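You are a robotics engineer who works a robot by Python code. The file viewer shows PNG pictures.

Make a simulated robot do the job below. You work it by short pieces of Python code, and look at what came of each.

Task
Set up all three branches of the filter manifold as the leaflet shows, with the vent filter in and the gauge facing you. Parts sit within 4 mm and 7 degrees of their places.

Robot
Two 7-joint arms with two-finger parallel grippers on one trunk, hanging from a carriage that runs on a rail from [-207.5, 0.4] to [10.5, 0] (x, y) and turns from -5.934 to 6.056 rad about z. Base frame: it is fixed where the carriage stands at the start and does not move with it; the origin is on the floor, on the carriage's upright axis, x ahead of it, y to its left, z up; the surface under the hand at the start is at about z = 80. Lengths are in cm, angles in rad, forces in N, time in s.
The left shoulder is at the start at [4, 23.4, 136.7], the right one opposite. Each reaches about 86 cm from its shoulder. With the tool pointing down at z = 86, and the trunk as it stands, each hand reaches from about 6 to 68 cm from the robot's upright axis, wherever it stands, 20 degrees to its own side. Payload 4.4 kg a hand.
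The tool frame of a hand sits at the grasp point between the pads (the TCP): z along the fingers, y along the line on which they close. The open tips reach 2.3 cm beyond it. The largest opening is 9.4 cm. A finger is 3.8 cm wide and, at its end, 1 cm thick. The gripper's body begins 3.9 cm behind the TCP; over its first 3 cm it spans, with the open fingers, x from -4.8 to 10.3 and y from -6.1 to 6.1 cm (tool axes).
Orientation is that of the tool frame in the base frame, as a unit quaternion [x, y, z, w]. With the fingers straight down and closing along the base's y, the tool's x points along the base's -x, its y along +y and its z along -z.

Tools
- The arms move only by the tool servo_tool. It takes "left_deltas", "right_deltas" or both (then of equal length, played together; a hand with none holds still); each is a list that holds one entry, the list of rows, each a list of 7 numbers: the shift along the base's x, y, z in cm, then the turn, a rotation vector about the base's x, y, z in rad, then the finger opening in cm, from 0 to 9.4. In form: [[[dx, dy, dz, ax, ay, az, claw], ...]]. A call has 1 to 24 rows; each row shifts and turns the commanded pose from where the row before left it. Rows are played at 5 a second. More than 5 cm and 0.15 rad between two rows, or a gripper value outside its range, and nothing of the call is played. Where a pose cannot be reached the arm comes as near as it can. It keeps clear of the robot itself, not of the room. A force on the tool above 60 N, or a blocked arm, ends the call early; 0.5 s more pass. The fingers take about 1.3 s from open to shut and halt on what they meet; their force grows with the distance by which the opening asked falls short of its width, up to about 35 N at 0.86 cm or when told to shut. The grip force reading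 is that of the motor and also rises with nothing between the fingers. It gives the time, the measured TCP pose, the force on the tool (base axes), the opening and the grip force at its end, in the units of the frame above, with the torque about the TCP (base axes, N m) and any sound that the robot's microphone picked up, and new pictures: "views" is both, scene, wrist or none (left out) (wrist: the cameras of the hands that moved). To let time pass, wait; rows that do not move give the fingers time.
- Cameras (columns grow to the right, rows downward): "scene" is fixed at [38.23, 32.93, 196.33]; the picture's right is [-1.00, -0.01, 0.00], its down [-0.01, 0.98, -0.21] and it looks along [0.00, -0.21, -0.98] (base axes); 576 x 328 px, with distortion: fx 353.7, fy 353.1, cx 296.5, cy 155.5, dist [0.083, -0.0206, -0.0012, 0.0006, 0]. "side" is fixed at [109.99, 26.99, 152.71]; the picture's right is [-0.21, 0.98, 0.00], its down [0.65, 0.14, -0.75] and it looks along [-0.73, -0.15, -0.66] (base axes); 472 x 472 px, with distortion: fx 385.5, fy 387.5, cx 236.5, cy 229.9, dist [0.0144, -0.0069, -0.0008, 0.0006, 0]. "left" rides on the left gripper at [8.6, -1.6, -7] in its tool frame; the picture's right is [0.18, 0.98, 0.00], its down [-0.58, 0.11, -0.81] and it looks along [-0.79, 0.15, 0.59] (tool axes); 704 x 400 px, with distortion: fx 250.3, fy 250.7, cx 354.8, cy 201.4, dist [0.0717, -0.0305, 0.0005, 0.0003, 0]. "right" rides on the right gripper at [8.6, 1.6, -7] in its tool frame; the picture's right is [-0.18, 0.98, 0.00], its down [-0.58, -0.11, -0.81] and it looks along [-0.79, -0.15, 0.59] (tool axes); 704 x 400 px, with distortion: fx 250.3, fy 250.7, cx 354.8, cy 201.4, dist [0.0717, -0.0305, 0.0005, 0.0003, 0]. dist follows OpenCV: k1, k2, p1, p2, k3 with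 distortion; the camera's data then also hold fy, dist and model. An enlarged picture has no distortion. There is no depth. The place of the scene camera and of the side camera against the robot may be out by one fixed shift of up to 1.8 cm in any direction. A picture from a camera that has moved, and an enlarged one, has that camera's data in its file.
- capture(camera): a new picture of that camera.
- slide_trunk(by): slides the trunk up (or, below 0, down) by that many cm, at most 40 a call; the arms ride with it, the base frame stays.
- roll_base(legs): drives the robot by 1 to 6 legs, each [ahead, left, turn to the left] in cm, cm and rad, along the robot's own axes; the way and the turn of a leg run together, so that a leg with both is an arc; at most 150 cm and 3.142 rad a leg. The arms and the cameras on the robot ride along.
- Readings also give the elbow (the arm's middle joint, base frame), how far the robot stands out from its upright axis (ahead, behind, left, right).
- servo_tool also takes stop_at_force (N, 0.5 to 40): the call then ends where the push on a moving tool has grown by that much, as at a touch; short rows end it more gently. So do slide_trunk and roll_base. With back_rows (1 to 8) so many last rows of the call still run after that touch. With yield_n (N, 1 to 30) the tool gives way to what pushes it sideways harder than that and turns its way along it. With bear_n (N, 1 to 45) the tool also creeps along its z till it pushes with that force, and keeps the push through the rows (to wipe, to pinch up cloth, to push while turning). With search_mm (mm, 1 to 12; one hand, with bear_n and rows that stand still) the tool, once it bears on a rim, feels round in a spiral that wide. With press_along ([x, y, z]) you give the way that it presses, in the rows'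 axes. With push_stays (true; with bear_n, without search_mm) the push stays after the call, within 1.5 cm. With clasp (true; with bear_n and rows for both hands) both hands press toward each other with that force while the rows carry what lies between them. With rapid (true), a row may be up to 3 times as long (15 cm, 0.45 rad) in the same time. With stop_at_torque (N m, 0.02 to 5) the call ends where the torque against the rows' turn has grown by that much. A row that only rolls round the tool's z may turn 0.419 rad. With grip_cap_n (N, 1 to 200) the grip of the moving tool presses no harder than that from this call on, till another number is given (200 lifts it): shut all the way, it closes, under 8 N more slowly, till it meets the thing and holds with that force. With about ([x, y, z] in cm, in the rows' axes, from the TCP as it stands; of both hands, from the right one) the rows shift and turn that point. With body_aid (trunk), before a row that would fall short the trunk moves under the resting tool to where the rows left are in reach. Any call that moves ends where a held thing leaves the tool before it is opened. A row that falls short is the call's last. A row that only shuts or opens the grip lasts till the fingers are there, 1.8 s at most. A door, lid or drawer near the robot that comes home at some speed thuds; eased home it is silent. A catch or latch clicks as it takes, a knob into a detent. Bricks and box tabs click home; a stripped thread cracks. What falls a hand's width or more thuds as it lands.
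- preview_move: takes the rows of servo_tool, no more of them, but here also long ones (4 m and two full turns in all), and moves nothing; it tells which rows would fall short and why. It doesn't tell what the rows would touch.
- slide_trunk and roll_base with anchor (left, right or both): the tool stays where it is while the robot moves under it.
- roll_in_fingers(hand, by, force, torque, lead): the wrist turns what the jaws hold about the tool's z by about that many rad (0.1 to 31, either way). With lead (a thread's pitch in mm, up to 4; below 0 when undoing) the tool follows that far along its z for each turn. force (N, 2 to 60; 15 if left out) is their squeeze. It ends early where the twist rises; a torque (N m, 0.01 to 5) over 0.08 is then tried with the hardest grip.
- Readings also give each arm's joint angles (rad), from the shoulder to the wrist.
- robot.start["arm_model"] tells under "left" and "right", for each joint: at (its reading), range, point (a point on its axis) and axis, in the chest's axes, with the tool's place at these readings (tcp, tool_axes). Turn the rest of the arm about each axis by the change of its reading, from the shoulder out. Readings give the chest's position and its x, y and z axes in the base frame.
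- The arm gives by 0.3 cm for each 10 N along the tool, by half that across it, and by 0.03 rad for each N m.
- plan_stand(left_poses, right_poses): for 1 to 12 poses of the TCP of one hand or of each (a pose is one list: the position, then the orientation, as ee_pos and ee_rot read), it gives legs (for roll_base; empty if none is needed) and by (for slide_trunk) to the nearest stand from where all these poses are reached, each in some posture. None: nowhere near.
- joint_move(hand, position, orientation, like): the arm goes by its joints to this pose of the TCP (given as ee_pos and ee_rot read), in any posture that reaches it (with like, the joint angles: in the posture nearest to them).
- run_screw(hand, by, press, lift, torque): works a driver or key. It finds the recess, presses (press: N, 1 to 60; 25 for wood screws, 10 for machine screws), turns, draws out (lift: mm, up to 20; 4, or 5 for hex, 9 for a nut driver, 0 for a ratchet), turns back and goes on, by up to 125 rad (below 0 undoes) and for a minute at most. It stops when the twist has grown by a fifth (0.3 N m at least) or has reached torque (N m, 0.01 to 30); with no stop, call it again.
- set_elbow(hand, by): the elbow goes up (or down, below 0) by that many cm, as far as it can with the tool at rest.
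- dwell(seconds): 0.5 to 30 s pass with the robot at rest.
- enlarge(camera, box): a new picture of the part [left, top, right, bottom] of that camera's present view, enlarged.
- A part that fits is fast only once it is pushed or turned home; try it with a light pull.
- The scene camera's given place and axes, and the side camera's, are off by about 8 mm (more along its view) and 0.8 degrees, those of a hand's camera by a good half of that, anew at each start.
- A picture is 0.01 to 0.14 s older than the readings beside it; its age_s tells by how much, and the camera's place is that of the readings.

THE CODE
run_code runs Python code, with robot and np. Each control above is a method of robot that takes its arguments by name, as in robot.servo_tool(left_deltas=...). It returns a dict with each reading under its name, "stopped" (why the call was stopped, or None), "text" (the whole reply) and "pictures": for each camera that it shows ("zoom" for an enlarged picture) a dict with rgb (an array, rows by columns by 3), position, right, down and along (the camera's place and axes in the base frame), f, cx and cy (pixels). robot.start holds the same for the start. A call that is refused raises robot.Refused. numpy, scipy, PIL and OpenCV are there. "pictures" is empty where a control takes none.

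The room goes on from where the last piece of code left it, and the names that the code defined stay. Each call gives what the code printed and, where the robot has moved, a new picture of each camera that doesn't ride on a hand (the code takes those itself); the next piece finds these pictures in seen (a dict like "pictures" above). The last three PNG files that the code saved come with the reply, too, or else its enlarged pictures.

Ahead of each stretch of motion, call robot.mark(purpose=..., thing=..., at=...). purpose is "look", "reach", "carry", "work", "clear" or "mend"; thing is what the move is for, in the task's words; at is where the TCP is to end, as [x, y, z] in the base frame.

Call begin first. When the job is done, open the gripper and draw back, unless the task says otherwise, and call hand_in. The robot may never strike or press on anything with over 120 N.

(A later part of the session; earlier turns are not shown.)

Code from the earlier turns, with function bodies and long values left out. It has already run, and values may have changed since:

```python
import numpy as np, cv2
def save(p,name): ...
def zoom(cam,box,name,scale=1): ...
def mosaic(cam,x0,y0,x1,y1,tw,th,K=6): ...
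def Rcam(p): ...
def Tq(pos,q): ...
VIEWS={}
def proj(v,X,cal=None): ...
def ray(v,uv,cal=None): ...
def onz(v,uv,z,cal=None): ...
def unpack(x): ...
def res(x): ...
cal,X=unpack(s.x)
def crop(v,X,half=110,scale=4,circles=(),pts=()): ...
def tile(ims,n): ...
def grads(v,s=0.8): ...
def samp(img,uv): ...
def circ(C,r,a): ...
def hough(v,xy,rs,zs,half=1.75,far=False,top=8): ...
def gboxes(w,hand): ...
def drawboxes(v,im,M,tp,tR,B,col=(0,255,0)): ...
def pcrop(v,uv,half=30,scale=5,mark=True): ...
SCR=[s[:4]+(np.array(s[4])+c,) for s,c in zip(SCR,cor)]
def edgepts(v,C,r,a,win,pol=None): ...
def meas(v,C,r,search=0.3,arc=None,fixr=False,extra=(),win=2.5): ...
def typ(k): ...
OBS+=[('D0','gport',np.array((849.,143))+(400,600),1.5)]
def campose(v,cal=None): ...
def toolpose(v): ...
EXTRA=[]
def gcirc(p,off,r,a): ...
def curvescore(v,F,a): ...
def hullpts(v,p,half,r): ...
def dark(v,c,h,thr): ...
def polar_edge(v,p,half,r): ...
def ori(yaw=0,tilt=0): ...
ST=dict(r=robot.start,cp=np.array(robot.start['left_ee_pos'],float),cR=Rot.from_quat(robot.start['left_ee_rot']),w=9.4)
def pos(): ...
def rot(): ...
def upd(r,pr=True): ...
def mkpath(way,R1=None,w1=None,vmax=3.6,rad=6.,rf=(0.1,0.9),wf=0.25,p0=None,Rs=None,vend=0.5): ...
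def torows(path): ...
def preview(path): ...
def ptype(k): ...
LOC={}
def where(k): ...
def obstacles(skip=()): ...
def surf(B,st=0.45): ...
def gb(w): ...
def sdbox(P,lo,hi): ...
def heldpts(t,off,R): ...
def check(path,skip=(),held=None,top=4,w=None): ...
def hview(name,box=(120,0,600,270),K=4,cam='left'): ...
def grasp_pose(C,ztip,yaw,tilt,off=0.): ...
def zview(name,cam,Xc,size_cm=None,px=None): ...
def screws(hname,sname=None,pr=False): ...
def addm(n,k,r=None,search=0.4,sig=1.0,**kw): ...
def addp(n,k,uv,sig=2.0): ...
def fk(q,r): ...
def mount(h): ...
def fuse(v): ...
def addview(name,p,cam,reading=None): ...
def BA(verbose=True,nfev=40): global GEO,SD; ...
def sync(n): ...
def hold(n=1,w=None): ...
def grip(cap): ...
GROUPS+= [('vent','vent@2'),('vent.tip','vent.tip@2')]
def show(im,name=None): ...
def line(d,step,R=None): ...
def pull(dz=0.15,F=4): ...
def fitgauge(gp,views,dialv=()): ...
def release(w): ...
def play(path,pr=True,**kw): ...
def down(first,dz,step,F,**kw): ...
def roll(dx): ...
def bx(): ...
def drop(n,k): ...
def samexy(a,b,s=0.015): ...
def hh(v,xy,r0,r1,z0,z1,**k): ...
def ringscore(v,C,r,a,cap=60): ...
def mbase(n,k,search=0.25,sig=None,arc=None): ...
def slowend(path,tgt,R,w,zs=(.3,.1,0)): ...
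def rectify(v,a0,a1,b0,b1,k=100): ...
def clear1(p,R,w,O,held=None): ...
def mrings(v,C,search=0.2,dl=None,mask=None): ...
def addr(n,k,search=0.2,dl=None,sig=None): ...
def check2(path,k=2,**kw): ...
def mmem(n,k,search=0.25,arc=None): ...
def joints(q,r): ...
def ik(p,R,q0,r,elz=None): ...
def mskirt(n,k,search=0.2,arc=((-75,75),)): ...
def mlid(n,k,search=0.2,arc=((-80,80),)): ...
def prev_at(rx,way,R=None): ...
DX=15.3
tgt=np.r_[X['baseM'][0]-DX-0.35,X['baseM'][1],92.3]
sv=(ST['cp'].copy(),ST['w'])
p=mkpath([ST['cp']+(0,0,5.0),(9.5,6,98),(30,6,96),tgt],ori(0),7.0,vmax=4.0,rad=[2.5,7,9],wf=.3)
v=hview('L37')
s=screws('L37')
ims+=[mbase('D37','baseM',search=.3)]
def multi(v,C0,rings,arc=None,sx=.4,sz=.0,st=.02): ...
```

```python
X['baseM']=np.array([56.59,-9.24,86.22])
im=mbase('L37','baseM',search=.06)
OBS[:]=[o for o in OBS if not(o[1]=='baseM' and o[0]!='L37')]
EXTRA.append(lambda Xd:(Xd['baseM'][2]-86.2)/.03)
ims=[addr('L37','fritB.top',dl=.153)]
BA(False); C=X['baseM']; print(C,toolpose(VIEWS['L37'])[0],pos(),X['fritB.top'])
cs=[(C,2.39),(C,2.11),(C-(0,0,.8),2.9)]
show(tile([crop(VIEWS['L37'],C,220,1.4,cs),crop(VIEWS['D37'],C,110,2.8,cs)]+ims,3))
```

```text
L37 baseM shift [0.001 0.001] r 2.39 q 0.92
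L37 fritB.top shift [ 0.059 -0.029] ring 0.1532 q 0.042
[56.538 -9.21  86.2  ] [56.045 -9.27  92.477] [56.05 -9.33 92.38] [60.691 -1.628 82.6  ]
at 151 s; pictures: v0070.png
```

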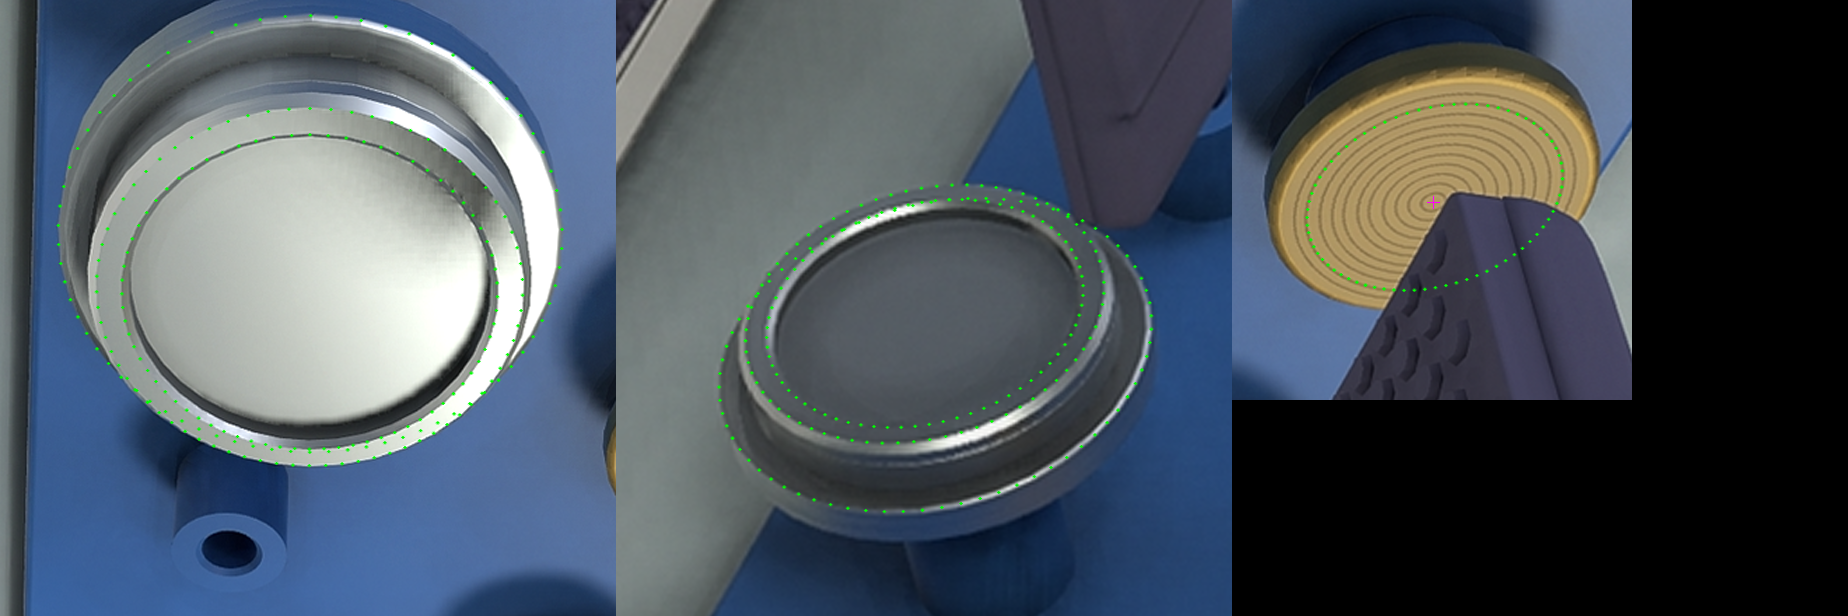

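```python
tp=toolpose(VIEWS['L37'])[0]; off=tp-ST['cp']; print(off)
g=np.r_[X['baseM'][:2],86.82]-0.7*off
p=mkpath([g+(0,0,2.5),g],w1=6.8,vmax=2.4,rad=2)
play(p); grip(30)
v=hview('L38'); s=screws('L38')
X['base@38']=X['baseM'].copy(); GROUPS.append(('baseM','base@38'))
ims=[mbase('L38','base@38',search=.3)]
C=X['base@38']
show(tile(ims+s,4))
```

```text
[-0.106 -0.089  0.163]
t 152.6 pos [56.49 -9.24 86.81] err [-0.122 -0.092  0.104] rerr [ 0. -4. -2.] F [0.9, 0.0, -0.2] T [0.0, 0.02, 0.01] w 6.8 g 0.1 elb [36.88, 13.64, 116.28]  
t 153.5 pos [56.49 -9.25 86.8 ] err [-0.122 -0.102  0.094] rerr [ 0. -4. -4.] F [-0.1, -0.1, -0.6] T [0.01, -0.01, 0.01] w 5.71 g 27.8 elb [36.88, 13.64, 116.28]  
L38 camera in tool [ 8.6 -1.6 -7. ] rot [ 0.  0. -0.]
screw -2 [ 1.  -2.5] 1.61
screw 1 [ 0.25 -0.75] 1.96
screw 2 [-0.25 -0.5 ] 2.57
L38 base@38 shift [-0.014 -0.004] r 2.394 q 0.92
at 154 s; pictures: scene, side, v0071.png
```

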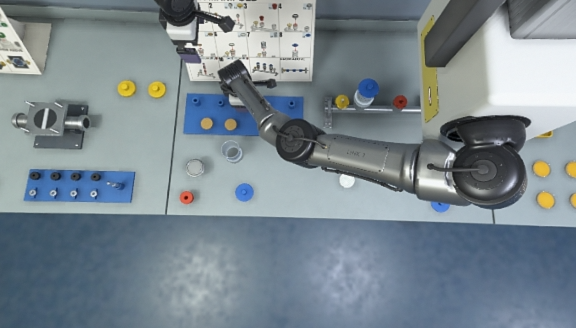

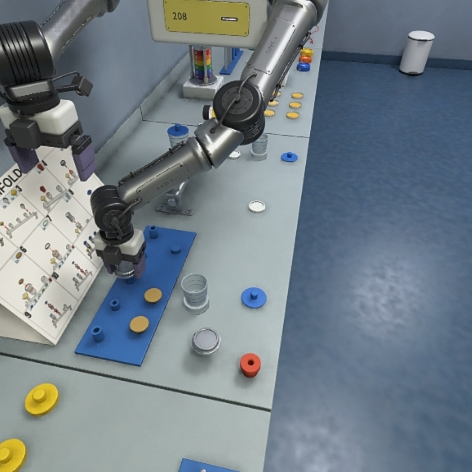

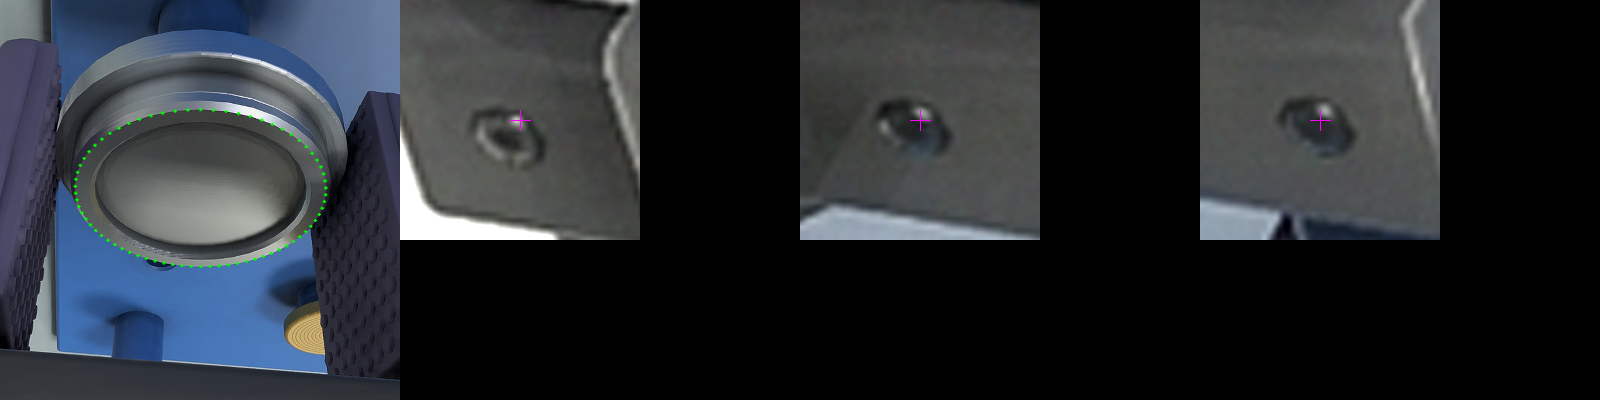

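```python
SCR[:]=[s for s in SCR if s[1]!='L38']
v=VIEWS['L38']; C,_,_=meas(v,X['base@38'],2.39,0,fixr=True,win=2); offB=C-toolpose(v)[0]; offBt=toolpose(v)[1].T@offB; print(offB)
LOC['baseM']=None; H=heldpts('base',offB,ST['cR'])
tgt=np.r_[X['cup2'][:2]-offB[:2],98.05]
robot.mark(purpose='carry',thing='funnel base for branch 2',at=[float(tgt[0]),float(tgt[1]),94.6])
p=mkpath([ST['cp']+(0,0,5.3)],vmax=1.8)
r=play(p)
if not r['stopped']:
    roll(-15.4); ST['cR']=ori(0)
    p=mkpath([(30,6,96),(9.5,6.5,99.6),tgt+(0,0,1.7),tgt+(0,0,.4)],ori(0),vmax=3.8,rad=[9,7,1.4]); p=slowend(p,tgt,ori(0),0.,zs=(.12,0))
    print(len(p),check(p,held=H,w=5.7,top=6),preview(p))
```

```text
[ 0.005 -0.006 -0.581]
t 154.9 pos [56.44 -9.25 92.03] err [-0.172 -0.102  0.024] rerr [ 0. -4. -2.] F [-0.3, 0.2, -1.2] T [-0.06, 0.0, -0.03] w 5.71 g 27.6 elb [39.43, 16.82, 118.6]  
roll: t 156.6 robot [-12.02, -0.16, 0.001] chest [-12.3    0.16 136.68] turn [ 0.1  0.2 -0.1] pos [41.18 -9.02 92.06] err [-0.052 -0.082  0.065] w 5.71 None []
19 [('stop3', 0.67), ('cup2', 1.78), ('sock5', 2.65), ('RIGHT', 3.0), ('lid2', 3.34), ('fun2', 3.41)] every row is in reach
at 157 s; pictures: scene, side
```

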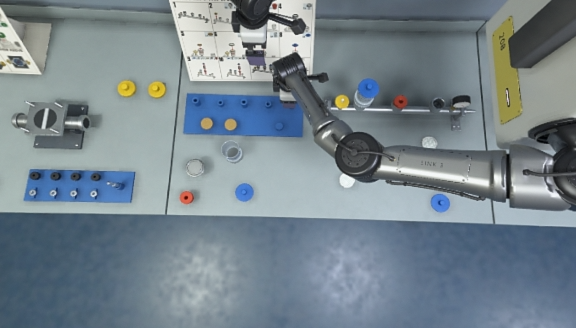

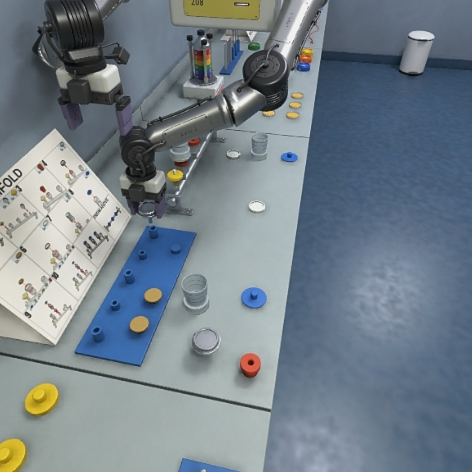

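```python
ST['cp']=ST['cp']+(0,-0.1,0)
p=mkpath([(30,6,96),(9.5,6.5,99.6),tgt+(0,0,1.7),tgt+(0,0,.4)],ori(0),vmax=3.8,rad=[9,7,1.4]); p=slowend(p,tgt,ori(0),0.,zs=(.12,0))
play(p)
v=hview('L39'); s=screws('L39')
tp,tR=toolpose(v); X['base@39']=tp+tR@offBt
ims=[mbase('L39','base@39',search=.1)]
X['stopB2']=np.r_[X['cup2'][:2],X['stopB1'][2]]; LOC['stopB2']=None; samexy('stopB2','cup2',.02); GROUPS.append(('stopB1','stopB2','stopB3'))
ims+=[addm('L39','cup2.top',2.09,search=.25,arc=[(-80,80)],fixr=True,sig=1.5),addm('L39','stopB2',search=.25,arc=[(-75,75)],fixr=True,sig=2)]
zview('D39','side',X['cup2']+(0,0,3)); ims+=[crop(VIEWS['D39'],X['cup2']+(0,0,3),100,2,[(X['stopB2'],1.98),(X['base@39']-(0,0,5.2),.45)])]
show(tile(ims,4)); show(tile(s,3))
```

```text
t 160.9 pos [ 6.49 -7.73 98.15] err [-0.04  -0.165  0.1  ] rerr [ 0. -4. -4.] F [0.2, -0.8, -1.7] T [0.02, -0.01, -0.01] w 5.71 g 27.6 elb [18.81, 22.12, 110.48]  
L39 camera in tool [ 8.6 -1.6 -7. ] rot [ 0. -0. -0.]
screw -2 [0.25 0.  ] 2.38
screw 1 [-0.25 -0.5 ] 2.99
screw 2 [ 0.   -0.75] 2.97
L39 base@39 shift [-0.007 -0.001] r 2.39 q 0.86
L39 cup2.top shift [-0.019  0.002] r 2.09 q 0.96
L39 stopB2 shift [-0.031 -0.009] r 1.98 q 0.75
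at 161 s; pictures: scene, side, v0072.png, v0073.png
```

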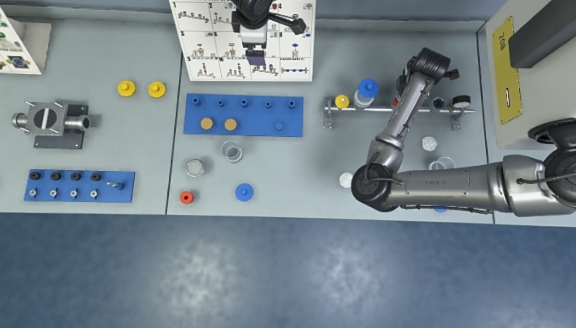

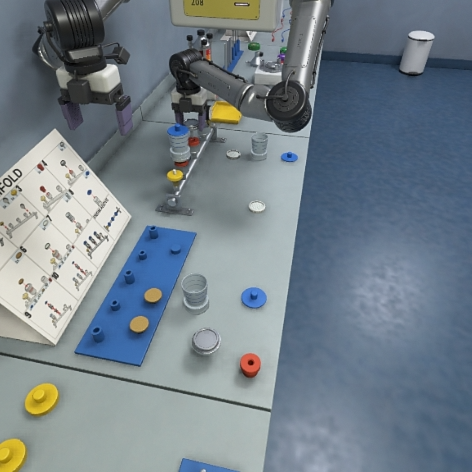

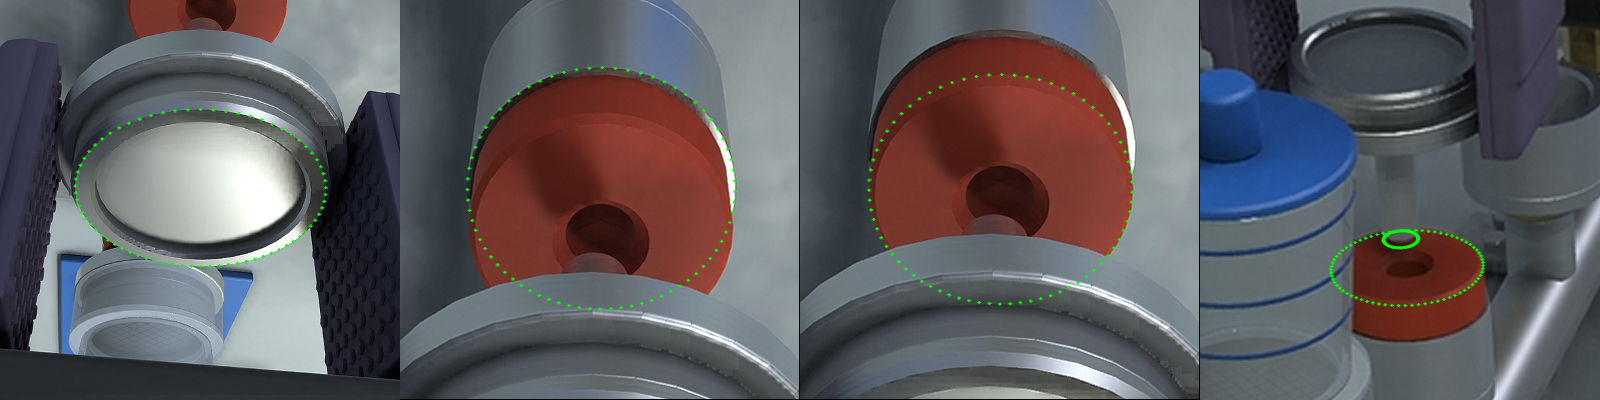

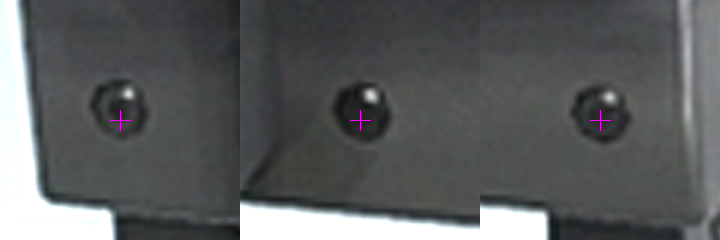

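```python
drop('L39','base@39')
BA(False); tp,tR=toolpose(VIEWS['L39']); top=tp+tR@offBt; end=top+5.2*tR[:,2]; e=end[:2]-X['cup2'][:2]
print('tool',tp,'top',top,'end',end,'err',e,X['stopB2'])
robot.mark(purpose='work',thing='funnel base into the stopper of branch 2',at=[6.53,-7.57,94.6])
r=down(ST['cp']+np.r_[-0.85*e,-.35],3.9,.3,10)
```

```text
tool [ 6.568 -7.661 98.146] top [ 6.573 -7.667 97.565] end [ 6.594 -7.672 92.365] err [ 0.062 -0.102] [ 6.531 -7.572 91.513]
t 164.2 pos [ 6.49 -7.63 94.48] err [ 0.012 -0.152 -0.003] rerr [ 0. -4. -4.] F [0.8, -0.4, -0.3] T [-0.02, 0.0, 0.02] w 5.71 g 26.8 elb [18.1, 23.2, 109.64] STOP stopped in row 14 (left hand): the force on the tool changed by as much as was asked; the commanded pose now l
at 164 s; pictures: scene, side
```

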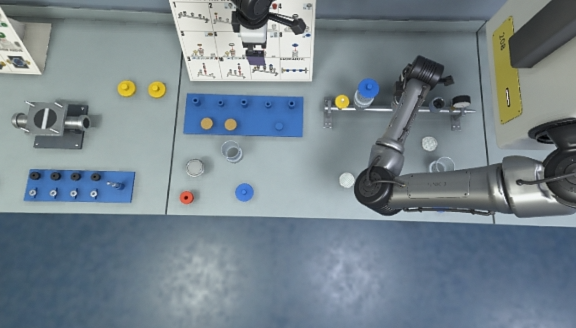

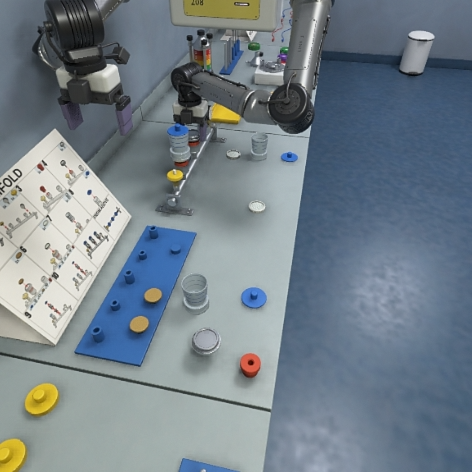

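```python
v=hview('L40'); s=screws('L40')
X['baseB2']=np.r_[X['cup2'][:2],94.03]; LOC['baseB2']=None
ims=[mbase('L40','baseB2',search=.15), addm('L40','cup2.top',2.09,search=.25,arc=[(-60,60)],fixr=True,sig=1.5)]
zview('D40','side',X['cup2']+(0,0,3)); ims+=[crop(VIEWS['D40'],X['cup2']+(0,0,3),100,2,[(X['baseB2'],2.39),(X['baseB2']-(0,0,.8),2.9)])]
show(tile(ims,4))
def prev_at(rx,way,R=None):
    sh=np.array([bx()-rx,0,0]); p=mkpath([np.array(w,float)+sh for w in way],R or ori(0),vmax=5)
    return preview(p)
for rx in (2,3,4,5,6): print(rx,prev_at(rx,[(25+rx,6,98),(60.7,-1.6,89),(60.7,-1.6,84.3)])[:200])
```

```text
L40 camera in tool [ 8.6 -1.6 -7. ] rot [ 0.  0. -0.]
screw -2 [0.   0.25] 2.35
screw 1 [-0.25 -0.5 ] 2.85
screw 2 [-0.25  0.25] 2.89
L40 baseB2 shift [-0.068 -0.013] r 2.381 q 0.87
L40 cup2.top shift [ 0.001 -0.008] r 2.09 q 1.0
2 every row is in reach
3 every row is in reach
4 every row is in reach
5 every row is in reach
6 every row is in reach
at 164 s; pictures: scene, side, v0074.png
```

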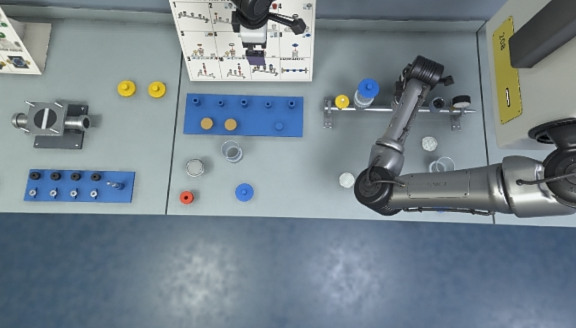

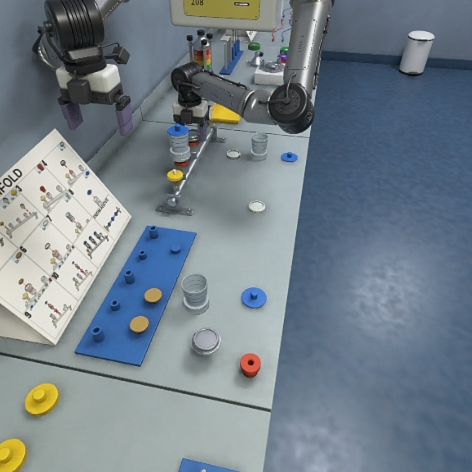

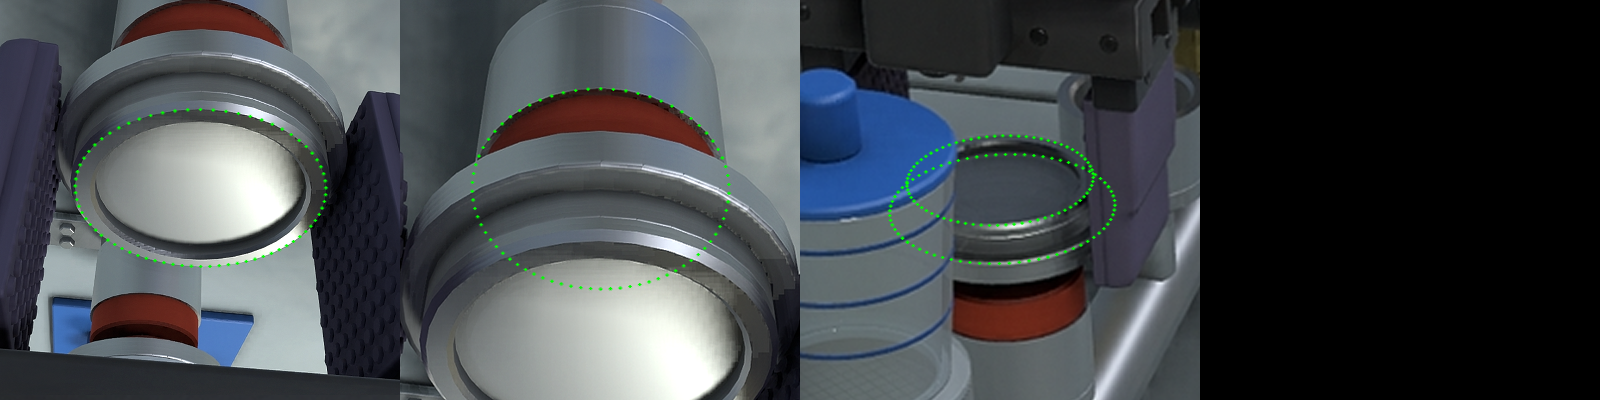

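```python
LOC['baseM']=X['baseB2'].copy()
DX=16.0
F=X['fritB.top']; tgt=np.r_[F[0]-DX,F[1]+.1,88.8]
way=[ST['cp']+(0,0,4.6),(9.5,6,99),(30,6,95),tgt]
sv=ST['w']; ST['w']=7.0
p=mkpath(way,ori(0),5.0,vmax=4.0,rad=[2.0,7,9],wf=.3)
c1=check2(p,2,top=6); print(len(p),c1,preview(p))
cp=ST['cp'].copy(); ST['cp']=tgt.copy(); ST['w']=5.0; ST['shift']=np.array([DX,0,0])
c2=check([(tgt+(DX*t,0,0),ori(0),5.0) for t in (.3,.6,1)],top=6); print(c2)
print(check([(np.r_[F[:2],84.55],ori(0),4.7)],top=6))
ST['cp'],ST['w']=cp,sv; ST['shift']=0
if c1[0][1]>1.5 and c2[0][1]>2:
    robot.mark(purpose='clear',thing='funnel base of branch 2',at=[6.5,-7.6,99.0])
    release(7.0)
    robot.mark(purpose='reach',thing='frit for branch 2',at=[float(F[0]),float(F[1]),84.6])
    play(p); roll(DX); ST['cR']=ori(0)
    v=hview('L41'); v['ps']=np.array([3,2,1,1,1,1.])
    ims=[addr('L41','fritB.top',search=.5,dl=.153),addr('L41','fritA.top',search=.5,dl=.153)]
    show(cv2.resize(v['rgb'],None,fx=.5,fy=.5,interpolation=cv2.INTER_AREA)); show(tile(ims,4))
```

```text
17 [('baseM', 1.72), ('stop3', 4.18), ('lid2', 4.37), ('sock5', 4.51), ('fun2', 4.59), ('RIGHT', 4.83)] every row is in reach
[('fun1', 2.93), ('fritB', 3.94), ('sock4', 4.97), ('sock5', 5.07), ('sock2', 5.26), ('fritA', 5.89)]
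[('fritB', 0.32), ('fun1', 2.39), ('sock2', 3.48), ('fritA', 4.38), ('sock4', 8.47), ('sock1', 9.42)]
t 165.0 pos [ 6.48 -7.62 94.47] err [ 0.002 -0.142 -0.013] rerr [ 0. -4. -4.] F [0.3, 0.1, -0.5] T [0.01, 0.0, 0.04] w 7.03 g 0.1 elb [18.1, 23.2, 109.64]  
t 168.9 pos [44.6  -1.79 88.77] err [-0.091 -0.261 -0.03 ] rerr [-2. -4. -4.] F [-0.7, -0.5, -0.5] T [0.0, -0.01, -0.01] w 4.96 g 0.0 elb [23.68, 20.18, 117.25]  
roll: t 170.6 robot [3.59, -0.25, 0.005] chest [  3.65   0.06 136.59] turn [ 0.  -0.4  0. ] pos [60.77 -1.73 88.73] err [ 0.07  -0.201 -0.093] w 4.96 None []
L41 camera in tool [ 8.6 -1.6 -7. ] rot [ 0.  0. -0.]
L41 fritB.top shift [-0.05  -0.009] ring 0.1527 q 0.0456
L41 fritA.top shift [-0.094  0.008] ring 0.1526 q 0.0506
at 171 s; pictures: scene, side, v0075.png, v0076.png
```

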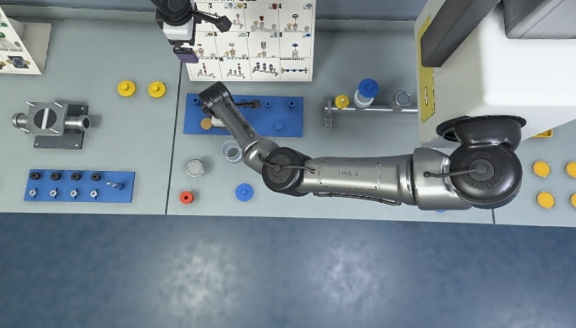

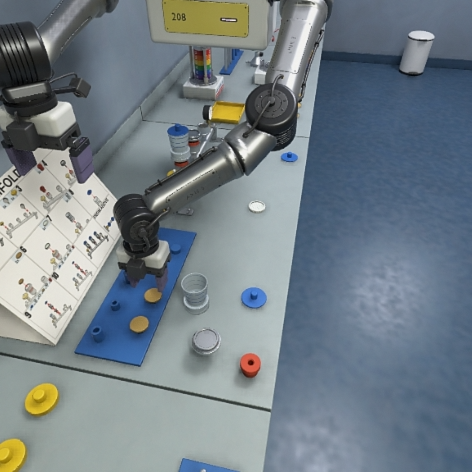

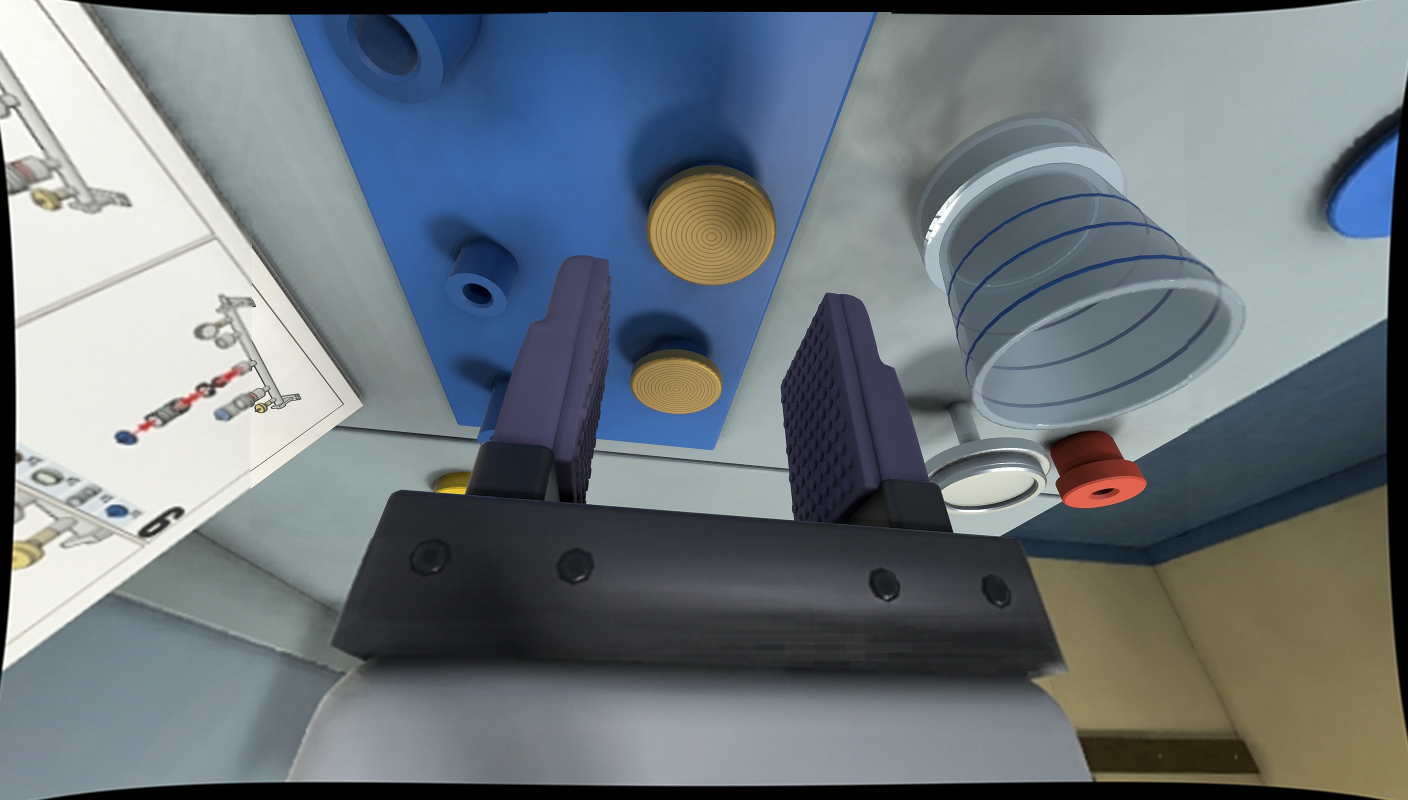

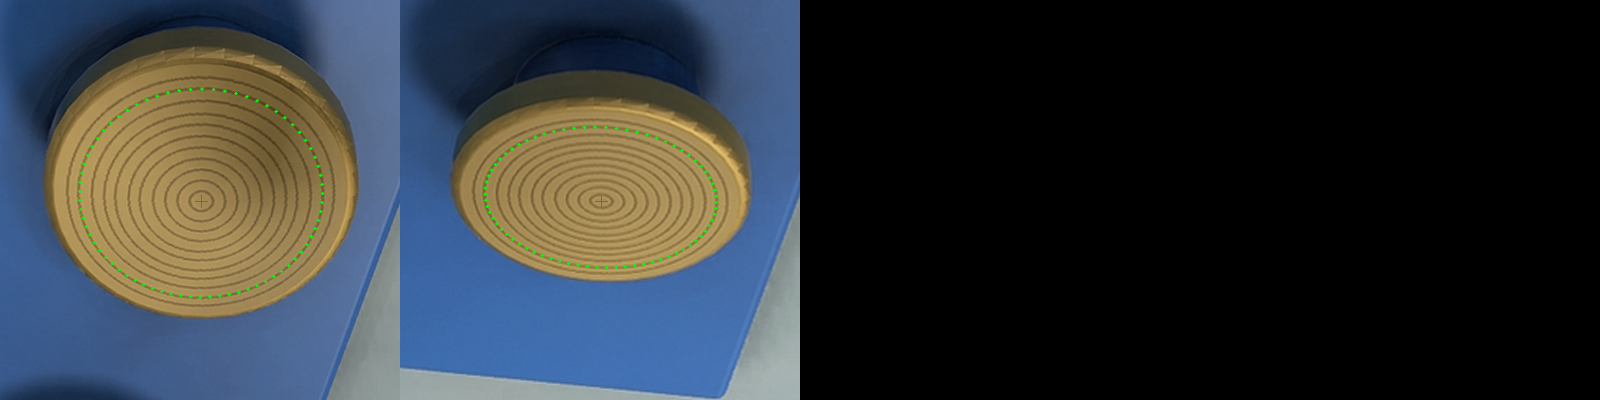

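```python
BA(False); tp=toolpose(VIEWS['L41'])[0]; F=X['fritB.top']; off=tp-ST['cp']; print(tp,F,off)
g=np.r_[F[:2],84.60]-off*np.array([.8,.9,.7])
p=mkpath([g+(0,0,.3)],w1=4.7,vmax=1.8); p=slowend(p,g,ori(0),4.7,zs=(.1,0))
play(p)
v=hview('L42'); s=screws('L42')
ims=[addr('L42','fritB.top',search=.3),addr('L42','fritA.top',search=.3,dl=.153)]
BA(False); tp=toolpose(VIEWS['L42'])[0]; print('frit - tcp',X['fritB.top']-tp)
zview('D42','side',F); ims+=[crop(VIEWS['D42'],F,130,1.6)]
show(tile(ims+s,6))
```

```text
[60.759 -1.704 88.799] [60.692 -1.632 82.598] [ 0.059 -0.175 -0.024]
t 171.9 pos [60.73 -1.57 84.58] err [ 0.086 -0.095 -0.037] rerr [-4. -6. -4.] F [-0.1, -0.2, 0.2] T [-0.01, -0.02, -0.01] w 4.69 g 0.0 elb [38.1, 17.11, 115.6]  
L42 camera in tool [ 8.6 -1.6 -7. ] rot [ 0.  0. -0.]
screw -2 [ 1.25 -0.25] 2.32
screw 1 [ 1.25 -0.25] 2.44
screw 2 [1.25 0.  ] 2.67
L42 fritB.top shift [ 0.057 -0.018] ring 0.1539 q 0.0451
L42 fritA.top shift [ 0.103 -0.019] ring 0.1541 q 0.0484
frit - tcp [-0.026 -0.062 -1.979]
at 172 s; pictures: scene, side
```

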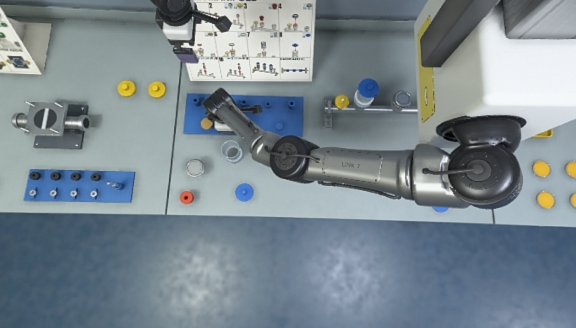

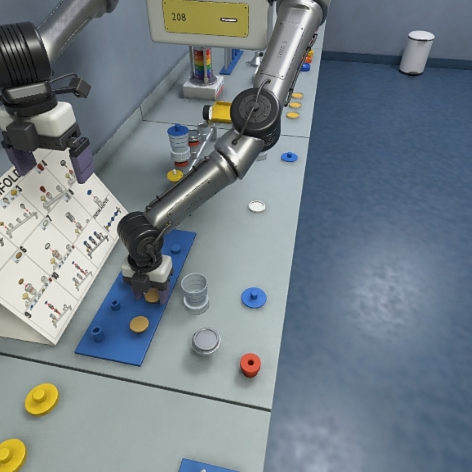

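```python
grip(15)
v=hview('L43'); VIEWS['L43']['e']=VIEWS['L42']['e']+np.r_[VIEWS['L42']['tp']-v['tp'],0,0,0]*0
X['frit@43']=X['fritB.top'].copy()
C,d,q=mrings(v,X['frit@43'],.25,None); tp,tR=toolpose(v); print(C-tp,d,q)
offF=C-tp; offFt=tR.T@offF
show(tile([crop(v,C,230,1.3,[(C,d*10)]),crop(zview('D43','side',C),C,130,2.3)],2))
```

```text
t 173.1 pos [60.74 -1.61 84.58] err [ 0.096 -0.135 -0.037] rerr [-4. -6. -4.] F [-0.2, 0.1, 0.0] T [0.0, 0.01, -0.03] w 3.85 g 12.5 elb [38.27, 17.09, 115.94]  
L43 camera in tool [ 8.6 -1.6 -7. ] rot [-0.  0. -0.]
[-0.029  0.001 -1.983] 0.15384969294352213 0.04385155350335596
at 173 s; pictures: scene, side, v0078.png
```

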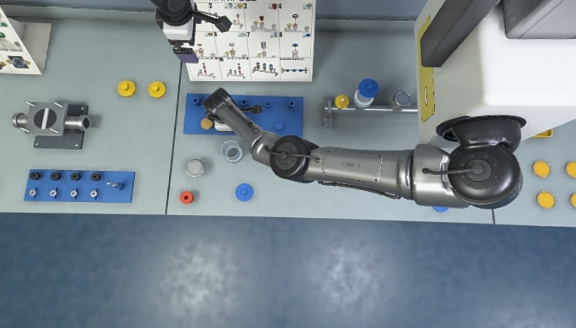

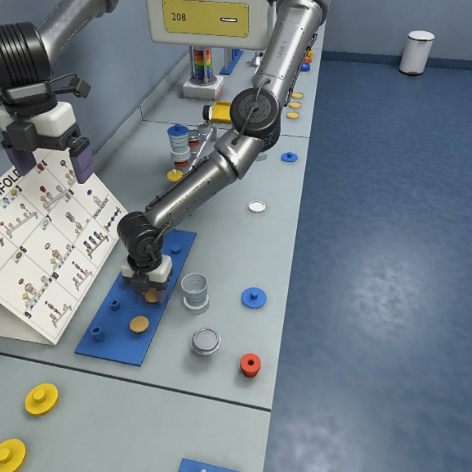

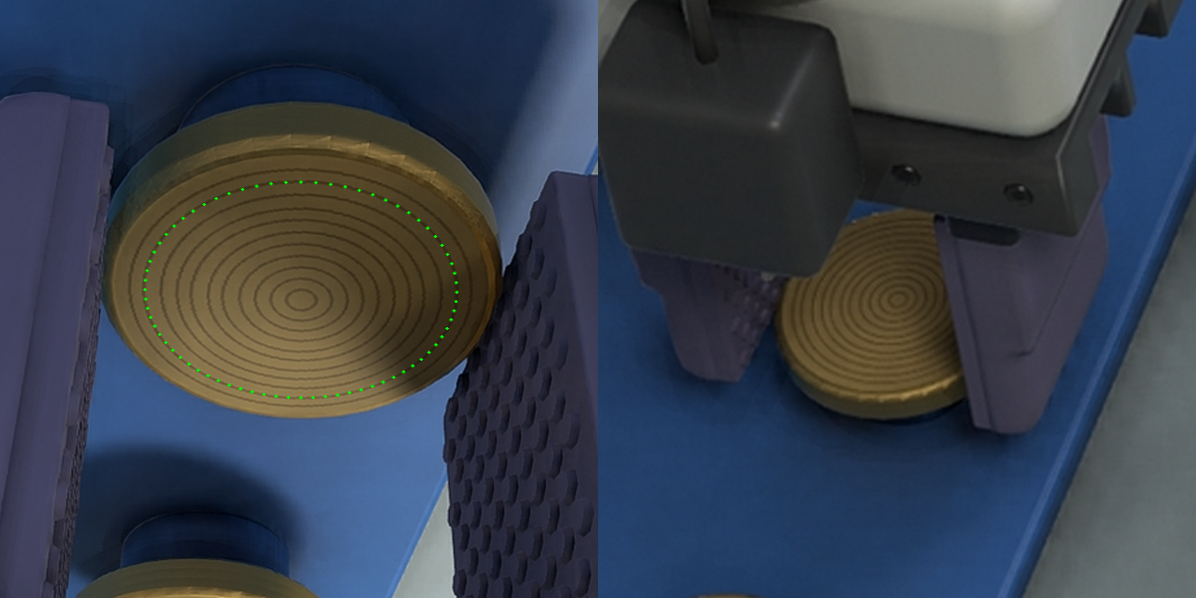

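```python
LOC['fritB']=None; H=heldpts('frit',offF,ST['cR'])
B=X['baseB2']; print(B)
tgt=np.r_[X['cup2'][:2]-offF[:2],97.27]+(0,.1,0)
robot.mark(purpose='carry',thing='frit for branch 2',at=[6.55,-7.57,96.3])
r=play(mkpath([ST['cp']+(0,0,4.6)],vmax=1.8))
if not r['stopped'] and r['left_width']>3.7:
    r=roll(-16.0); ST['cR']=ori(0)
    ST['cp'][1]+=0.02-r['chest position'][1]
    p=mkpath([(30,6,95),(9.5,6.5,99.2),tgt+(0,0,2.0),tgt+(0,0,.4)],ori(0),vmax=3.8,rad=[9,7,1.4]); p=slowend(p,tgt,ori(0),0.,zs=(.12,0))
    c=check(p,held=H,w=3.85,top=6); pv=preview(p); print(len(p),c,pv)
    if c[0][1]>.4 and c[1][1]>2 and 'every' in pv and r['left_width']>3.7:
        play(p)
        v=hview('L44'); s=screws('L44'); tp,tR=toolpose(v); X['frit@44']=tp+tR@offFt
        C,d,q=mrings(v,X['frit@44'],.15,None); print('in hand',tR.T@(C-tp),offFt,d)
        ims=[crop(v,C,200,1,[(C,d*10)]),addm('L44','cup2.top',2.09,search=.25,arc=[(-60,60)],fixr=True,sig=1.5),mbase('L44','baseB2',search=.25,arc=[(-90,90)])]
        ims+=[crop(zview('D44','side',B),B,100,2,[(B,2.39),(C,1.93)])]
        show(tile(ims,4))
```

```text
[ 6.507 -7.577 93.997]
t 174.5 pos [60.65 -1.69 89.17] err [ 0.006 -0.215 -0.047] rerr [-4. -6. -4.] F [-0.4, 0.1, -0.6] T [0.0, 0.0, 0.0] w 3.85 g 13.6 elb [39.94, 20.6, 117.27]  
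roll: t 176.3 robot [-12.11, 0.42, 0.002] chest [-12.08   0.12 136.72] turn [ 0.1 -0.2 -4.2] pos [44.97 -1.9  89.05] err [ 0.083 -0.251 -0.178] w 3.85 None []
19 [('baseM', 0.71), ('stop3', 3.14), ('lid2', 4.24), ('cup2', 4.25), ('fun2', 4.43), ('RIGHT', 4.63)] every row is in reach
t 180.4 pos [ 6.44 -7.59 97.17] err [-0.121 -0.115 -0.1  ] rerr [ -2.  -4. -10.] F [-0.8, -0.4, -0.1] T [0.02, -0.02, 0.02] w 3.85 g 13.6 elb [18.95, 22.27, 110.78]  
L44 camera in tool [ 8.6 -1.6 -7. ] rot [ 0.  0. -0.]
screw -2 [-0.5   0.25] 2.16
screw 1 [-0.25  0.25] 2.78
screw 2 [-0.5 -0.5] 2.89
in hand [0.046 0.008 1.983] [0.039 0.009 1.983] 0.15354806241143198
L44 cup2.top shift [-0.127 -0.029] r 2.09 q 0.77
L44 baseB2 shift [-0.133 -0.03 ] r 2.39 q 0.8
at 180 s; pictures: scene, side, v0079.png
```

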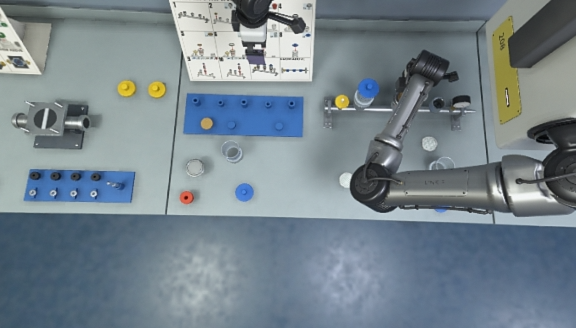

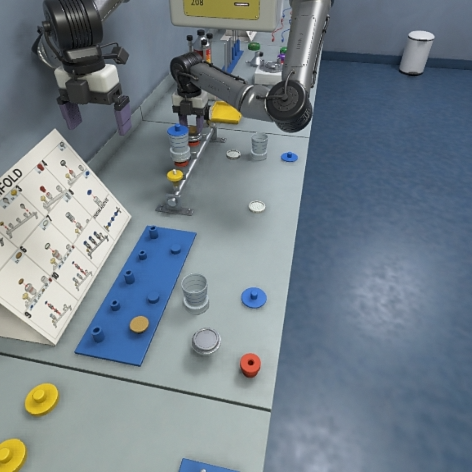

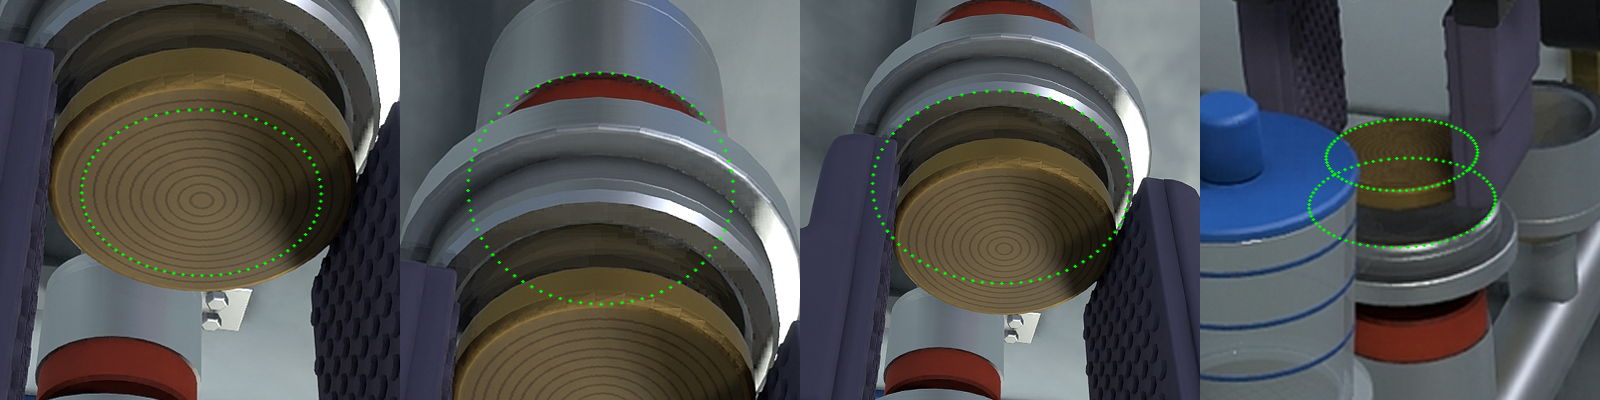

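```python
samexy('baseB2','cup2',.04); GROUPS.append(('baseB1','baseB2','baseB3'))
VIEWS['L44']['ps']=np.array([2,2,1,1,1,1.])
BA(False); tp,tR=toolpose(VIEWS['L44']); top=tp+tR@offFt; e=top[:2]-X['baseB2'][:2]
print('tool',tp,'cp',ST['cp'],'frit top',top,'base',X['baseB2'],'err',e)
if np.linalg.norm(e)<.3:
    robot.mark(purpose='work',thing='frit into the base of branch 2',at=[6.55,-7.57,96.3])
    r=down(ST['cp']+np.r_[-0.8*e,-.35],1.0,.12,3.5)
    v=hview('L45'); s=screws('L45'); tp,tR=toolpose(v); X['frit@45']=tp+tR@offFt
    C,d,q=mrings(v,X['frit@45'],.15,None); print('in hand',tR.T@(C-tp),offFt,d)
    ims=[addr('L45','frit@45',dl=.153),addm('L45','cup2.top',2.09,search=.25,arc=[(-60,60)],fixr=True,sig=1.5),mbase('L45','baseB2',search=.25,arc=[(-80,80)])]
    ims+=[crop(zview('D45','side',B),B,100,2)]
    show(tile(ims,4))
```

```text
tool [ 6.475 -7.526 97.28 ] cp [ 6.561 -7.475 97.27 ] frit top [ 6.444 -7.522 95.297] base [ 6.512 -7.579 94.   ] err [-0.068  0.056]
t 182.6 pos [ 6.47 -7.61 96.25] err [-0.145 -0.09   0.   ] rerr [-2. -4. -8.] F [0.6, -0.2, 0.7] T [0.01, 0.05, 0.0] w 3.85 g 13.9 elb [18.83, 22.49, 110.32] STOP stopped in row 9 (left hand): the force on the tool changed by as much as was asked; the commanded pose now li 
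L45 camera in tool [ 8.6 -1.6 -7. ] rot [-0.  0. -0.]
screw -2 [0.   0.75] 2.35
screw 1 [-0.5   0.75] 2.6
screw 2 [-0.25  0.  ] 2.96
in hand [0.046 0.009 1.983] [0.039 0.009 1.983] 0.1535063464392995
L45 frit@45 shift [-0.007 -0.   ] ring 0.1535 q 0.0397
L45 cup2.top shift [-0.026  0.003] r 2.09 q 0.92
L45 baseB2 shift [-0.036  0.012] r 2.39 q 0.72
at 183 s; pictures: scene, side, v0080.png
```

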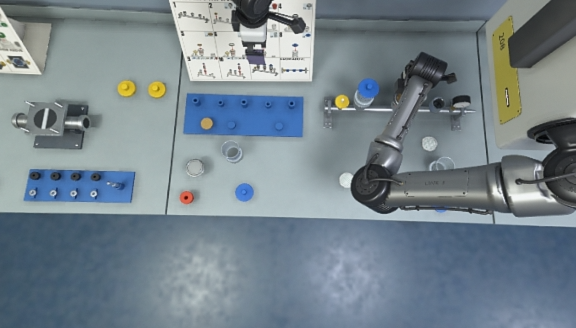

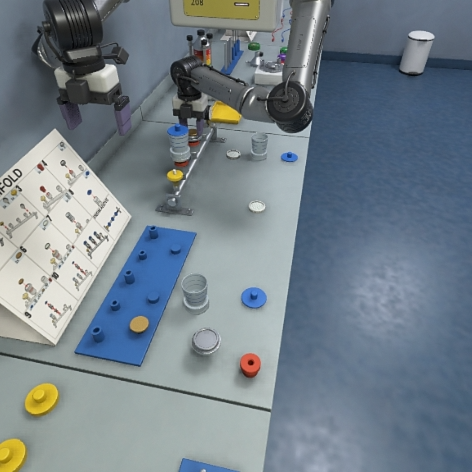

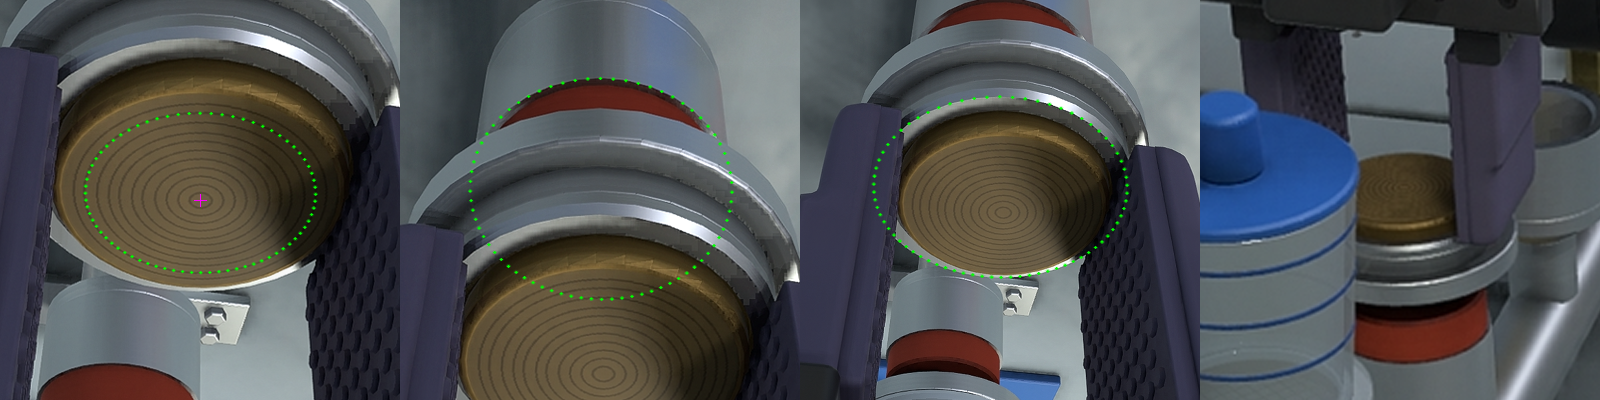

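```python
r=play(line((0,0,-.5),.1)+[(ST['cp']+(0,0,-.5),ST['cR'],ST['w'])],stop_at_force=9)
v=hview('L46'); tp,tR=toolpose(v)
C,d,q=mrings(v,tp+tR@offFt,.15,None); print('in hand',tR.T@(C-tp),offFt,d)
show(tile([crop(v,C,230,1.2,[(C,d*10)]),crop(zview('D46','side',B),B,100,2.7)],2))
```

```text
t 184.0 pos [ 6.47 -7.61 96.25] err [-0.145 -0.09   0.   ] rerr [-2. -4. -8.] F [0.5, 0.9, 1.2] T [0.02, 0.0, -0.04] w 3.85 g 13.3 elb [18.83, 22.49, 110.32] STOP stopped in row 4 (left hand): the force on the tool changed by as much as was asked; the commanded pose now li 
L46 camera in tool [ 8.6 -1.6 -7. ] rot [ 0.  0. -0.]
in hand [0.046 0.009 1.983] [0.039 0.009 1.983] 0.15352528545284166
at 184 s; pictures: scene, side, v0081.png
```

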